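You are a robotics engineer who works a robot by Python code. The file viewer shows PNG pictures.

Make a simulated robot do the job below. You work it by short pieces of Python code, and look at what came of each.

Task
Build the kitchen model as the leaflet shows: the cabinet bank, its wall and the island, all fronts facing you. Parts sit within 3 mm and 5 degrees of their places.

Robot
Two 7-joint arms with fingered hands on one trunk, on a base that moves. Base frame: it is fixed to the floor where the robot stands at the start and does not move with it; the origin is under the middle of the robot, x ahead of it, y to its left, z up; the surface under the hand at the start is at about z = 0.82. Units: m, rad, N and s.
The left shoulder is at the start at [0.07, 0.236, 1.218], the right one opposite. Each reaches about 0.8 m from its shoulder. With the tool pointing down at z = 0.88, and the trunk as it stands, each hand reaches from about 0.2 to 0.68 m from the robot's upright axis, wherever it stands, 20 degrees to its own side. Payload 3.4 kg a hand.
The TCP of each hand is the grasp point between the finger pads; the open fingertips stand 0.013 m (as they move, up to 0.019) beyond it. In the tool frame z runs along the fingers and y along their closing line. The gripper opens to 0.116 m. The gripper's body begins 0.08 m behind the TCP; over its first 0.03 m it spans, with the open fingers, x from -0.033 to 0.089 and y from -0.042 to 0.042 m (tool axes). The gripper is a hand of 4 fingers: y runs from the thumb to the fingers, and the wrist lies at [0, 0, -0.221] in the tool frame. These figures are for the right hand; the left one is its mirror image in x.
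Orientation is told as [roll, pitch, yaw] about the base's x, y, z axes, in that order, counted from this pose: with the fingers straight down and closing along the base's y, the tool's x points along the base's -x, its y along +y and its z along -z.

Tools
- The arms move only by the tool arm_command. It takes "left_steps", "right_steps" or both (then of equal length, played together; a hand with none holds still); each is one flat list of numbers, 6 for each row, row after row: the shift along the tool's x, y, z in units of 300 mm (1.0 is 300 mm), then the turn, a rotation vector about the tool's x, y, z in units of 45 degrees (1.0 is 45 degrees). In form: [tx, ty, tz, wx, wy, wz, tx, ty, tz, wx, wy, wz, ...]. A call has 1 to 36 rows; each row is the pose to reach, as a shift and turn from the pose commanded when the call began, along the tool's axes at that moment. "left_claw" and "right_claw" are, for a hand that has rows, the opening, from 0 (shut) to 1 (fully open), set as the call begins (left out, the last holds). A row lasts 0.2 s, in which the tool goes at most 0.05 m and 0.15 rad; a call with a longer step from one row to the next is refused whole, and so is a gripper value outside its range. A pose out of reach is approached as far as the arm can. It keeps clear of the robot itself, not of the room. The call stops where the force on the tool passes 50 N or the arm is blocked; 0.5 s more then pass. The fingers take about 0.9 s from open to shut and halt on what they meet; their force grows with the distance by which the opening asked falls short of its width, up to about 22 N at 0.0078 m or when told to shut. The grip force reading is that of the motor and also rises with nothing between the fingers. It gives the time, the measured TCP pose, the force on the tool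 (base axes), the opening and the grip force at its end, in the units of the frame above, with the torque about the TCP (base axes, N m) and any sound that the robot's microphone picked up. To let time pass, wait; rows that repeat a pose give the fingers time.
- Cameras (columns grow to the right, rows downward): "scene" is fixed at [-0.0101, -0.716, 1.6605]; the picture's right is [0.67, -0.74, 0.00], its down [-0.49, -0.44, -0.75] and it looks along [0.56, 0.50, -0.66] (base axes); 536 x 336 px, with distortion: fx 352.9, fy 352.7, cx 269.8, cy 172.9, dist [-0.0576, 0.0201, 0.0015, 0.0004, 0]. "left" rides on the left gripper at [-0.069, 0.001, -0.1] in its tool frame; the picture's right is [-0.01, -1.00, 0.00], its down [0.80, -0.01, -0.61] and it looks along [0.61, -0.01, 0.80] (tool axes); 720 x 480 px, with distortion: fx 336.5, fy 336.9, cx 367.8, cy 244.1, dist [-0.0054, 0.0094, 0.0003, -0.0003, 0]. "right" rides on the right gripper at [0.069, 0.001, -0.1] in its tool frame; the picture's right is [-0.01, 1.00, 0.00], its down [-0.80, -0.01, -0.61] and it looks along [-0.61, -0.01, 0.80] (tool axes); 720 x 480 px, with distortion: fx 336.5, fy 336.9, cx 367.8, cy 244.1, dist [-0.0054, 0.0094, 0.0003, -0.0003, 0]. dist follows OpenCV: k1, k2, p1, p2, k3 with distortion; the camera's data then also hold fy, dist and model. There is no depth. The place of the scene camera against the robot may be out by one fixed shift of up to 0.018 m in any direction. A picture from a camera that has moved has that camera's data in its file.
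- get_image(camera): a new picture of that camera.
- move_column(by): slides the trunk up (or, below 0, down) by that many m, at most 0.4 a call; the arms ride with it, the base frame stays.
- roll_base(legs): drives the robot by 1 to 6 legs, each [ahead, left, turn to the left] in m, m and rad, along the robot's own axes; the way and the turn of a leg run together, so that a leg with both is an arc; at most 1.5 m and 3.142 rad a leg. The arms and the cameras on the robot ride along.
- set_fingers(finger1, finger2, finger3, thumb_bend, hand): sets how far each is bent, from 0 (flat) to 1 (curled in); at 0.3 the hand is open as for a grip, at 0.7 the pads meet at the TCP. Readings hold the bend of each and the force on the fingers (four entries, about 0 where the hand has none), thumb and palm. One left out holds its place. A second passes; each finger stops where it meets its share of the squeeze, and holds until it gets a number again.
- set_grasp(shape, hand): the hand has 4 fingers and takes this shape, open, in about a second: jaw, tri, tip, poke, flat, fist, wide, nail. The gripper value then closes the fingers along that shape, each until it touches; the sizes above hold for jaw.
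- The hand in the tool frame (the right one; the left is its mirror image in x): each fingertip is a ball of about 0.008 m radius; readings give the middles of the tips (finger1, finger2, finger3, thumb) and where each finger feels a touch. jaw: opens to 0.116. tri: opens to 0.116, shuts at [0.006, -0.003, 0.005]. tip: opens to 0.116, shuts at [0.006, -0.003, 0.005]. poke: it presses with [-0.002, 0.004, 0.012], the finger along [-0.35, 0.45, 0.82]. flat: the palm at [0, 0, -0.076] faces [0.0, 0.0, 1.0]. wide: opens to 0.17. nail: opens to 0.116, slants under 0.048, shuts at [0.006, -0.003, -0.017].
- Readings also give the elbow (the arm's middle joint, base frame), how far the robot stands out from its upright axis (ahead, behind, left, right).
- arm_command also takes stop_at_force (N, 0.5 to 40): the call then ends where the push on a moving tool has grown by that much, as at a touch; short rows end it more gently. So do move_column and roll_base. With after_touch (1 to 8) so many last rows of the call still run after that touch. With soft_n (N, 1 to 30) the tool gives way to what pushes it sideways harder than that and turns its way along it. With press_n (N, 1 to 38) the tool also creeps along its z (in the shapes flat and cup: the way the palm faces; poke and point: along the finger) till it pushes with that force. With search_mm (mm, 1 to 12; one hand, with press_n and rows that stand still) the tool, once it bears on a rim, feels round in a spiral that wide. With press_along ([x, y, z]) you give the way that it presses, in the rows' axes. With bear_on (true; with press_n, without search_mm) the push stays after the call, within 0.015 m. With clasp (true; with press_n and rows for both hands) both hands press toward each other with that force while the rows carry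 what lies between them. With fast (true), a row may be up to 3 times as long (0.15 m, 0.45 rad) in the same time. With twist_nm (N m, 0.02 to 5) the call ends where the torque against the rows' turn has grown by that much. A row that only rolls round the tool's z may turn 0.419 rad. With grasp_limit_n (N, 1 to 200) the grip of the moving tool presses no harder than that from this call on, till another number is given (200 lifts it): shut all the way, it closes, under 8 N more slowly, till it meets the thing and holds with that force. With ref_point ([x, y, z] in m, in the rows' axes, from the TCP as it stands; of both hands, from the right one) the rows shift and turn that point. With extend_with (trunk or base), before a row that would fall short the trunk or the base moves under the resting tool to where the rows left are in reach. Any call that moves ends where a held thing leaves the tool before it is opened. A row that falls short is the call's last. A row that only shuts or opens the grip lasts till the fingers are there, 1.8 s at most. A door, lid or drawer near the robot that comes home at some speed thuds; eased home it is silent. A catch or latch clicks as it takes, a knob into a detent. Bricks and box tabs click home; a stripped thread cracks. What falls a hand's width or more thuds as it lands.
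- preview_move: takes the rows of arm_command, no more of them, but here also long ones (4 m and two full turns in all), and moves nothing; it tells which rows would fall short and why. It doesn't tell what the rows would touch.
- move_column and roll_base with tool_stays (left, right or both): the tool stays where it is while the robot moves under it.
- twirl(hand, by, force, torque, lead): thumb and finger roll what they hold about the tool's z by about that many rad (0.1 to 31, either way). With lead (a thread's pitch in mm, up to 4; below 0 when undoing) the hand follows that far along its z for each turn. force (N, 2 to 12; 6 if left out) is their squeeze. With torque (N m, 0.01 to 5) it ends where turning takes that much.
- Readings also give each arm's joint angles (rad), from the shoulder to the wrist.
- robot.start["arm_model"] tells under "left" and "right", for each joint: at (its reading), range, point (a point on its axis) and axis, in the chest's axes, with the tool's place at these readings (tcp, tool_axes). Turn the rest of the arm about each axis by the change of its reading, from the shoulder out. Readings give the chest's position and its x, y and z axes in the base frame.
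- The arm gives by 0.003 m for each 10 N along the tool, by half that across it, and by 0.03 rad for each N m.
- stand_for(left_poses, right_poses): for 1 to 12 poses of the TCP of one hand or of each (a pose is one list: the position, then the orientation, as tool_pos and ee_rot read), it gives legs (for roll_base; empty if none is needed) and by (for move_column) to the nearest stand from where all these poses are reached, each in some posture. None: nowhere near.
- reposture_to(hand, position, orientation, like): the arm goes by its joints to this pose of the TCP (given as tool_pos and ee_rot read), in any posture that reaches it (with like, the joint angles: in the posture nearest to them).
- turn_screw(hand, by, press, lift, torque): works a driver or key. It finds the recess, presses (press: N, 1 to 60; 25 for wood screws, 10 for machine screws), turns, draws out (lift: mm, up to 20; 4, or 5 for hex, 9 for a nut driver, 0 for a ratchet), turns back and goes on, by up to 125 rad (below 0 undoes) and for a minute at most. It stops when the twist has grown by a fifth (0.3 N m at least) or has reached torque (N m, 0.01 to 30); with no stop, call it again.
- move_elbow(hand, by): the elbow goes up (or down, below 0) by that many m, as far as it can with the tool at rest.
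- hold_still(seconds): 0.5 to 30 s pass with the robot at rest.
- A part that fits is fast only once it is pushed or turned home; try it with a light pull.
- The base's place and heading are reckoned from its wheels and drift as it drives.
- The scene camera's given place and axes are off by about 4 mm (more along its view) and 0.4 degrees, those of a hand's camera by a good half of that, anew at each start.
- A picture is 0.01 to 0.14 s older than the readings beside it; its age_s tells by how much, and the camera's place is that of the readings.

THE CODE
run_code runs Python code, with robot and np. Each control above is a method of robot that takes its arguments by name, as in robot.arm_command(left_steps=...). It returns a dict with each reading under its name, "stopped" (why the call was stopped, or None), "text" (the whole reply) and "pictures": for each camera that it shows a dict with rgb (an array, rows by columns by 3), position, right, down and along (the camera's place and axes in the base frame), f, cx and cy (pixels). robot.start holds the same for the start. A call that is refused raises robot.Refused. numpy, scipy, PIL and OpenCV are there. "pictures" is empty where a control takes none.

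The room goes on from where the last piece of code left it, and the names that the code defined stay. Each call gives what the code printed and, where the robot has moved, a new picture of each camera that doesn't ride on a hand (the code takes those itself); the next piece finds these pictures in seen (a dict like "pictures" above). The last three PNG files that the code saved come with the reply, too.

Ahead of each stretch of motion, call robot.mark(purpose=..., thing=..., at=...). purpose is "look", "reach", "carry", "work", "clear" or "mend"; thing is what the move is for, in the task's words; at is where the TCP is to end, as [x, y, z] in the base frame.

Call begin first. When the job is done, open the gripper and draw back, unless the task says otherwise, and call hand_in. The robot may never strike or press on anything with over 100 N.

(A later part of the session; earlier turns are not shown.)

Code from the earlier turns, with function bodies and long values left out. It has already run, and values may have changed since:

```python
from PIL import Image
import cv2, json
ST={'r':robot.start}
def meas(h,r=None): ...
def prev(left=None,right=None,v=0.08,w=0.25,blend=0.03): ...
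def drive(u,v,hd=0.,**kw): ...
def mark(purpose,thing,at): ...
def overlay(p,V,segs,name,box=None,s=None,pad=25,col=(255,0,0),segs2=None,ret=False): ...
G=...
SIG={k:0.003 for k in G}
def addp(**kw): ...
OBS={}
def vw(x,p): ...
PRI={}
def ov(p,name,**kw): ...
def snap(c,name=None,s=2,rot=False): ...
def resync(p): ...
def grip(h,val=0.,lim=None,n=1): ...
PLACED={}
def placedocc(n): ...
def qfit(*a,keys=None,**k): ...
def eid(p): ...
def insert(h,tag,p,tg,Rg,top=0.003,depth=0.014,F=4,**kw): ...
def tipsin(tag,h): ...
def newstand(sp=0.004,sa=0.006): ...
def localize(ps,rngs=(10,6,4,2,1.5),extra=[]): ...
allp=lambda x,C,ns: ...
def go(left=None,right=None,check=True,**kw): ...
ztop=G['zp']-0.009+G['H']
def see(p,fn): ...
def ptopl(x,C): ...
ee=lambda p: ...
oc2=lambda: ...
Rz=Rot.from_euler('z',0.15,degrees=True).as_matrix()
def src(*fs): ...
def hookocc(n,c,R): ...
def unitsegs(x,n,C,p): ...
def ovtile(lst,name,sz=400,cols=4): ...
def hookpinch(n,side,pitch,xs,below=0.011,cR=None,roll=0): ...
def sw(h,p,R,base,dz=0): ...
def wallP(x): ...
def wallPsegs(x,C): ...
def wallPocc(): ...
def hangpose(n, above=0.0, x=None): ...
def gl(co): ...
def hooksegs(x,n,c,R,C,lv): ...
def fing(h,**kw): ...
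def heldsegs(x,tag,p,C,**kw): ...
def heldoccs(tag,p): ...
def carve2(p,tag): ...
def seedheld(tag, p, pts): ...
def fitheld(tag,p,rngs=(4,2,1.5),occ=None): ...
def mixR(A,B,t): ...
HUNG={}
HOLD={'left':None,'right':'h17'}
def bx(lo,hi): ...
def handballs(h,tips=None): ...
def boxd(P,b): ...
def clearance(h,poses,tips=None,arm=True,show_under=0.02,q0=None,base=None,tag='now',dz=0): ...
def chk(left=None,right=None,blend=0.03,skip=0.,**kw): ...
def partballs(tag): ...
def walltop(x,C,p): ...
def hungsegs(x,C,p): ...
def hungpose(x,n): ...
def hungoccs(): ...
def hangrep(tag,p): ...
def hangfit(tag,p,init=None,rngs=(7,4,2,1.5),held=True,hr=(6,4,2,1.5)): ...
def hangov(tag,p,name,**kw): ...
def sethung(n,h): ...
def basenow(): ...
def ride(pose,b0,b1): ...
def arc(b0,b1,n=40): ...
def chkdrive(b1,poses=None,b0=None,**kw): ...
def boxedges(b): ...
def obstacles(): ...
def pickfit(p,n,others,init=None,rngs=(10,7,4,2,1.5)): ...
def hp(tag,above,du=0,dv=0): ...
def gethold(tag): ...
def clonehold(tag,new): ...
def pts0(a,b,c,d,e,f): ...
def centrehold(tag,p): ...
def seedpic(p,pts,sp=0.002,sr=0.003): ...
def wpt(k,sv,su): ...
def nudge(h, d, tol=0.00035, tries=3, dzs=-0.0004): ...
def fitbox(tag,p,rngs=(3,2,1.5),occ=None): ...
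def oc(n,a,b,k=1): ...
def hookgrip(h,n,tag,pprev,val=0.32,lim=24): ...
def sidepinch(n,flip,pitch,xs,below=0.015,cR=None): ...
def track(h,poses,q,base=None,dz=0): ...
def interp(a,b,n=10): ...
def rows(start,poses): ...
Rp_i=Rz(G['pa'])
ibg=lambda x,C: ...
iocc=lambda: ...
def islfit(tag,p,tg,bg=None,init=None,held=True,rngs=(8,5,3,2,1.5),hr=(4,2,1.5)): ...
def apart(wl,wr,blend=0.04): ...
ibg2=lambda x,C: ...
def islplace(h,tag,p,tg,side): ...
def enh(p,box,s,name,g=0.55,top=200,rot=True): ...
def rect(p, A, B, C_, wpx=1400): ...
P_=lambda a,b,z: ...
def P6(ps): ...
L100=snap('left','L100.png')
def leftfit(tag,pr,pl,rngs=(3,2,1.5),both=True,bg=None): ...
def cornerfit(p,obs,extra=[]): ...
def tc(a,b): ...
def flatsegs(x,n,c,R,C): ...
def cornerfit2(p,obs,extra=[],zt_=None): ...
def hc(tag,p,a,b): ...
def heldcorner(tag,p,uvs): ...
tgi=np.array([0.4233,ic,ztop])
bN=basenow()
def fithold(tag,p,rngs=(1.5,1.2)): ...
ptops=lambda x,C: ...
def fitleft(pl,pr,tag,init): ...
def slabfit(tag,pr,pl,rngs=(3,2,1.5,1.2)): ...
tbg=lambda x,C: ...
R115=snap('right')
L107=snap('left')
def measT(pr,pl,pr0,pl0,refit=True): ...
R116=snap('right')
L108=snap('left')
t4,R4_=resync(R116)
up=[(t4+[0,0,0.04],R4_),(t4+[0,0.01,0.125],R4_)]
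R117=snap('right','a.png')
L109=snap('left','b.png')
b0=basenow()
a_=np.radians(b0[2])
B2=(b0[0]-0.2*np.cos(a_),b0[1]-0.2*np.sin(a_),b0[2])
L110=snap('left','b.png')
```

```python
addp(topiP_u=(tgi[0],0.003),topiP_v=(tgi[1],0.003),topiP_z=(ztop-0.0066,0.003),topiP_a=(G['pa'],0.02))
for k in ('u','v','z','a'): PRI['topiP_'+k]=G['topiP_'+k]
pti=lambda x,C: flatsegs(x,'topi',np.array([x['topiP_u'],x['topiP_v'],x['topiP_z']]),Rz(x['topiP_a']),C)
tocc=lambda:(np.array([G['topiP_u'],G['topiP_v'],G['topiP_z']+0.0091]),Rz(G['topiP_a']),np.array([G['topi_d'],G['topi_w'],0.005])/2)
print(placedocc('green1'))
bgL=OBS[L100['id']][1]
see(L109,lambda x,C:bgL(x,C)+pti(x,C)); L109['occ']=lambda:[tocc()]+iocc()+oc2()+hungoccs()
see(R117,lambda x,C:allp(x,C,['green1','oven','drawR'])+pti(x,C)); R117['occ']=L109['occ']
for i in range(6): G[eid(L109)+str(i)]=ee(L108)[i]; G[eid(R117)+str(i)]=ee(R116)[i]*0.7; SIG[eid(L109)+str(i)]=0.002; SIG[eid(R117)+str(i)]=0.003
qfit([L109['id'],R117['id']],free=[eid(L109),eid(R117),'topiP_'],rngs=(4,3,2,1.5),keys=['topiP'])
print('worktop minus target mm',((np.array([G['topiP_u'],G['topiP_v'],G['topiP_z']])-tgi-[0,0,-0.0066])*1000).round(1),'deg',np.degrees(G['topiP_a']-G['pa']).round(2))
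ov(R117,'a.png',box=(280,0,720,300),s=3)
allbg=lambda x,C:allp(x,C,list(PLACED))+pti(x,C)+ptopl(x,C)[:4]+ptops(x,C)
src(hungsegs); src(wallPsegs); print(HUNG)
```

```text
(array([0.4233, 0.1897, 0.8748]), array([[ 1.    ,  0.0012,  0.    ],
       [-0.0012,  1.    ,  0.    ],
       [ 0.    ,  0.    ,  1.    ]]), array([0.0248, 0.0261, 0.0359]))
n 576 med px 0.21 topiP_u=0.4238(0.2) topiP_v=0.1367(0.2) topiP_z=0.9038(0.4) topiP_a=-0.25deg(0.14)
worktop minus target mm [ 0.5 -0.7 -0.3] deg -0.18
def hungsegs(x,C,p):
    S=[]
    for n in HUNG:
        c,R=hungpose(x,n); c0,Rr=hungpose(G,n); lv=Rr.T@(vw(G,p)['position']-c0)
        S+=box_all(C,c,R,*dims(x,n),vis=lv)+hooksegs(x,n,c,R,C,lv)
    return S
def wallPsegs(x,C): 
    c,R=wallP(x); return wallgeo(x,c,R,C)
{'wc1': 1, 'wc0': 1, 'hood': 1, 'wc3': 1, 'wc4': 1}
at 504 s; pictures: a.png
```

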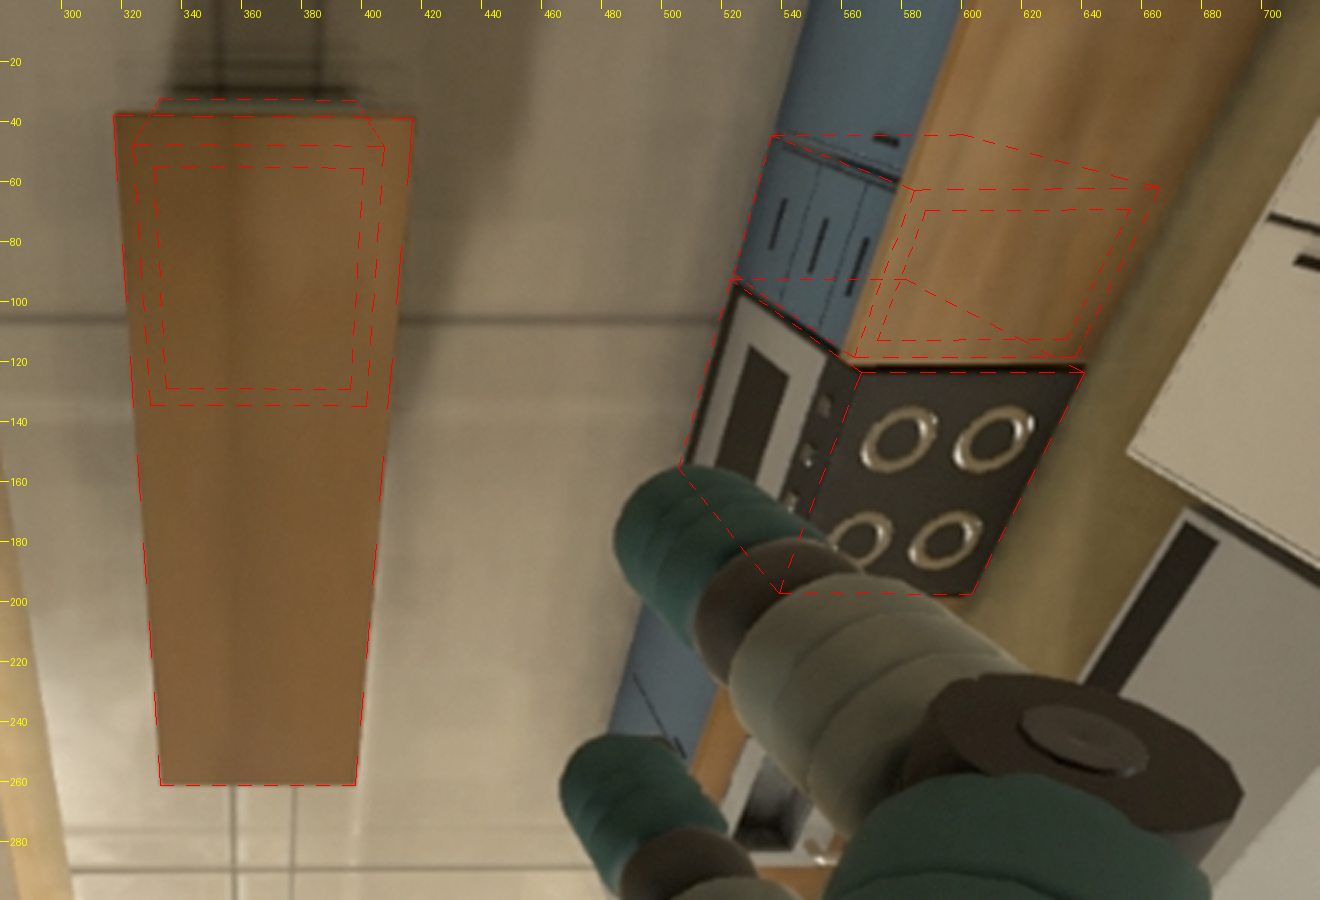

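```python
see(L110,lambda x,C:allp(x,C,['green1','oven','drawR','drawL','blue1'])+pti(x,C)); L110['occ']=L109['occ']
for i in range(6): G[eid(L110)+str(i)]=ee(L109)[i]; PRI[eid(L110)+str(i)]=ee(L109)[i]; SIG[eid(L110)+str(i)]=0.001
localize([L110],rngs=(8,5,3,2,1.5))
V=vw(G,L110); C=V['position']
overlay(L110,V,allp(G,C,['green1','oven','drawR','drawL','blue1','fridge'])+pti(G,C),'a.png',segs2=hungsegs(G,C,L110)+wallPsegs(G,C),box=(480,20,720,400),s=3)
sc=robot.get_image('scene'); sc=sc['pictures']['scene'] if 'pictures' in sc else sc
Image.fromarray(cv2.resize(sc['rgb'][80:275,170:400],None,fx=5,fy=5,interpolation=cv2.INTER_CUBIC)).save('b.png')
print(ST['r']['right_opening'] if 'right_opening' in ST['r'] else [k for k in ST['r'] if 'open' in k], [ (k,ST['r'][k]) for k in ST['r'] if 'open' in k or 'grip' in k])
```

```text
n 247 med px 0.19
stand 15 tool shift mm [-3.7 -1.5  0. ] dheading deg -0.06
Traceback (most recent call last):
  File "code305", line 6, in <module>
    sc=robot.get_image('scene'); sc=sc['pictures']['scene'] if 'pictures' in sc else sc
TypeError: Robot.__getattr__.<locals>.call() takes 0 positional arguments but 1 was given
at 504 s; pictures: a.png
```

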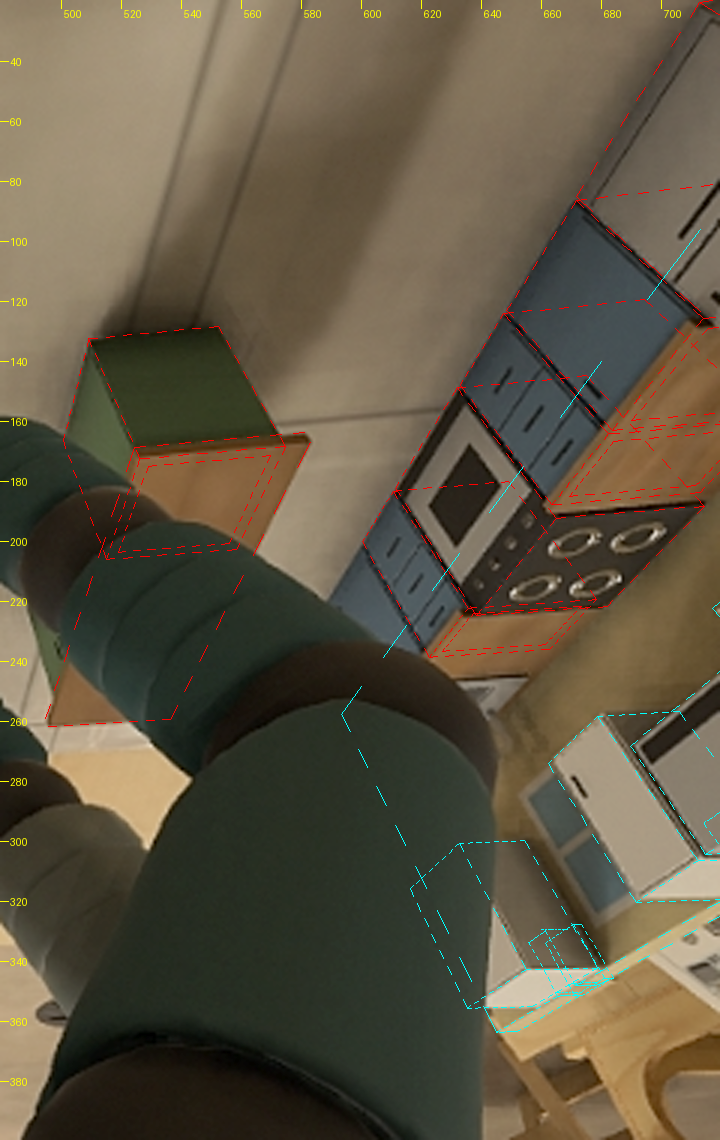

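```python
S11=snap('scene')
Image.fromarray(cv2.resize(S11['rgb'][75:336,160:500],None,fx=4,fy=4,interpolation=cv2.INTER_CUBIC)).save('b.png')
print([(k,ST['r'][k]) for k in ST['r'] if 'open' in k or 'grip' in k or 'force' in k])
print(meas('left')[0],meas('right')[0])
```

```text
pic 252 scene
[('left_wrist_force', [0.6, -0.3, -0.5]), ('left_opening', 0.0604), ('left_grasp_force', 0.1), ('left_finger forces', [0.0, 0.1, 0.0, 0.0, 0.0, 0.0]), ('right_wrist_force', [-0.3, 0.2, 0.6]), ('right_opening', 0.0786), ('right_grasp_force', 0.0), ('right_finger forces', [0.0, 0.1, 0.0, 0.0, 0.0, 0.0])]
[0.2484 0.3775 1.1085] [0.2244 0.1337 1.0427]
at 504 s; pictures: b.png
```

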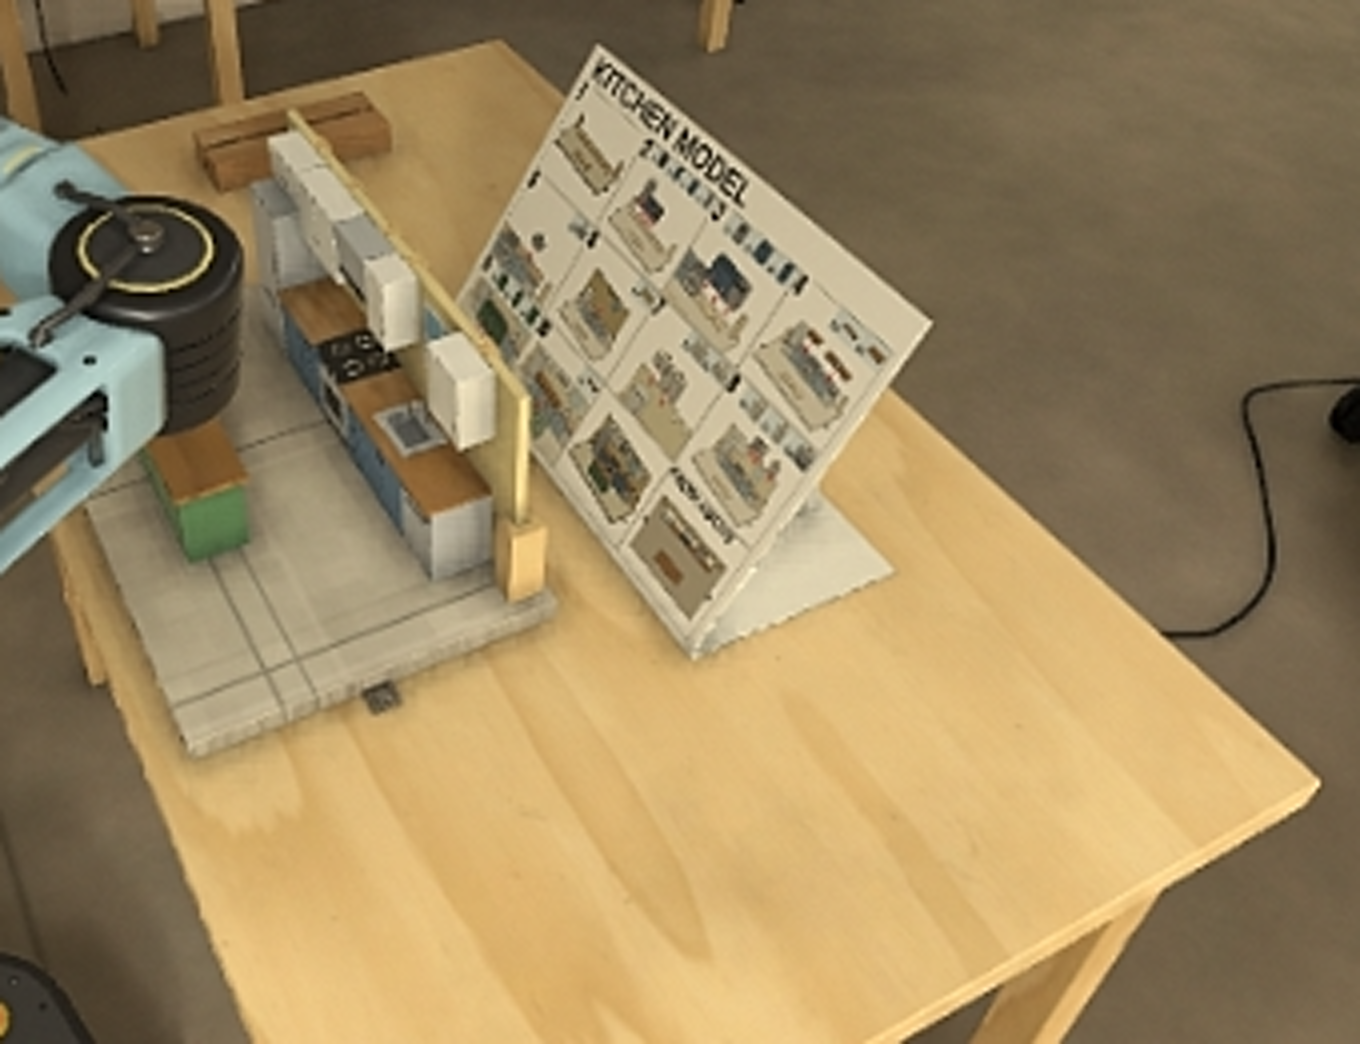

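Request:
hand_in()

```text
Handed in.
```

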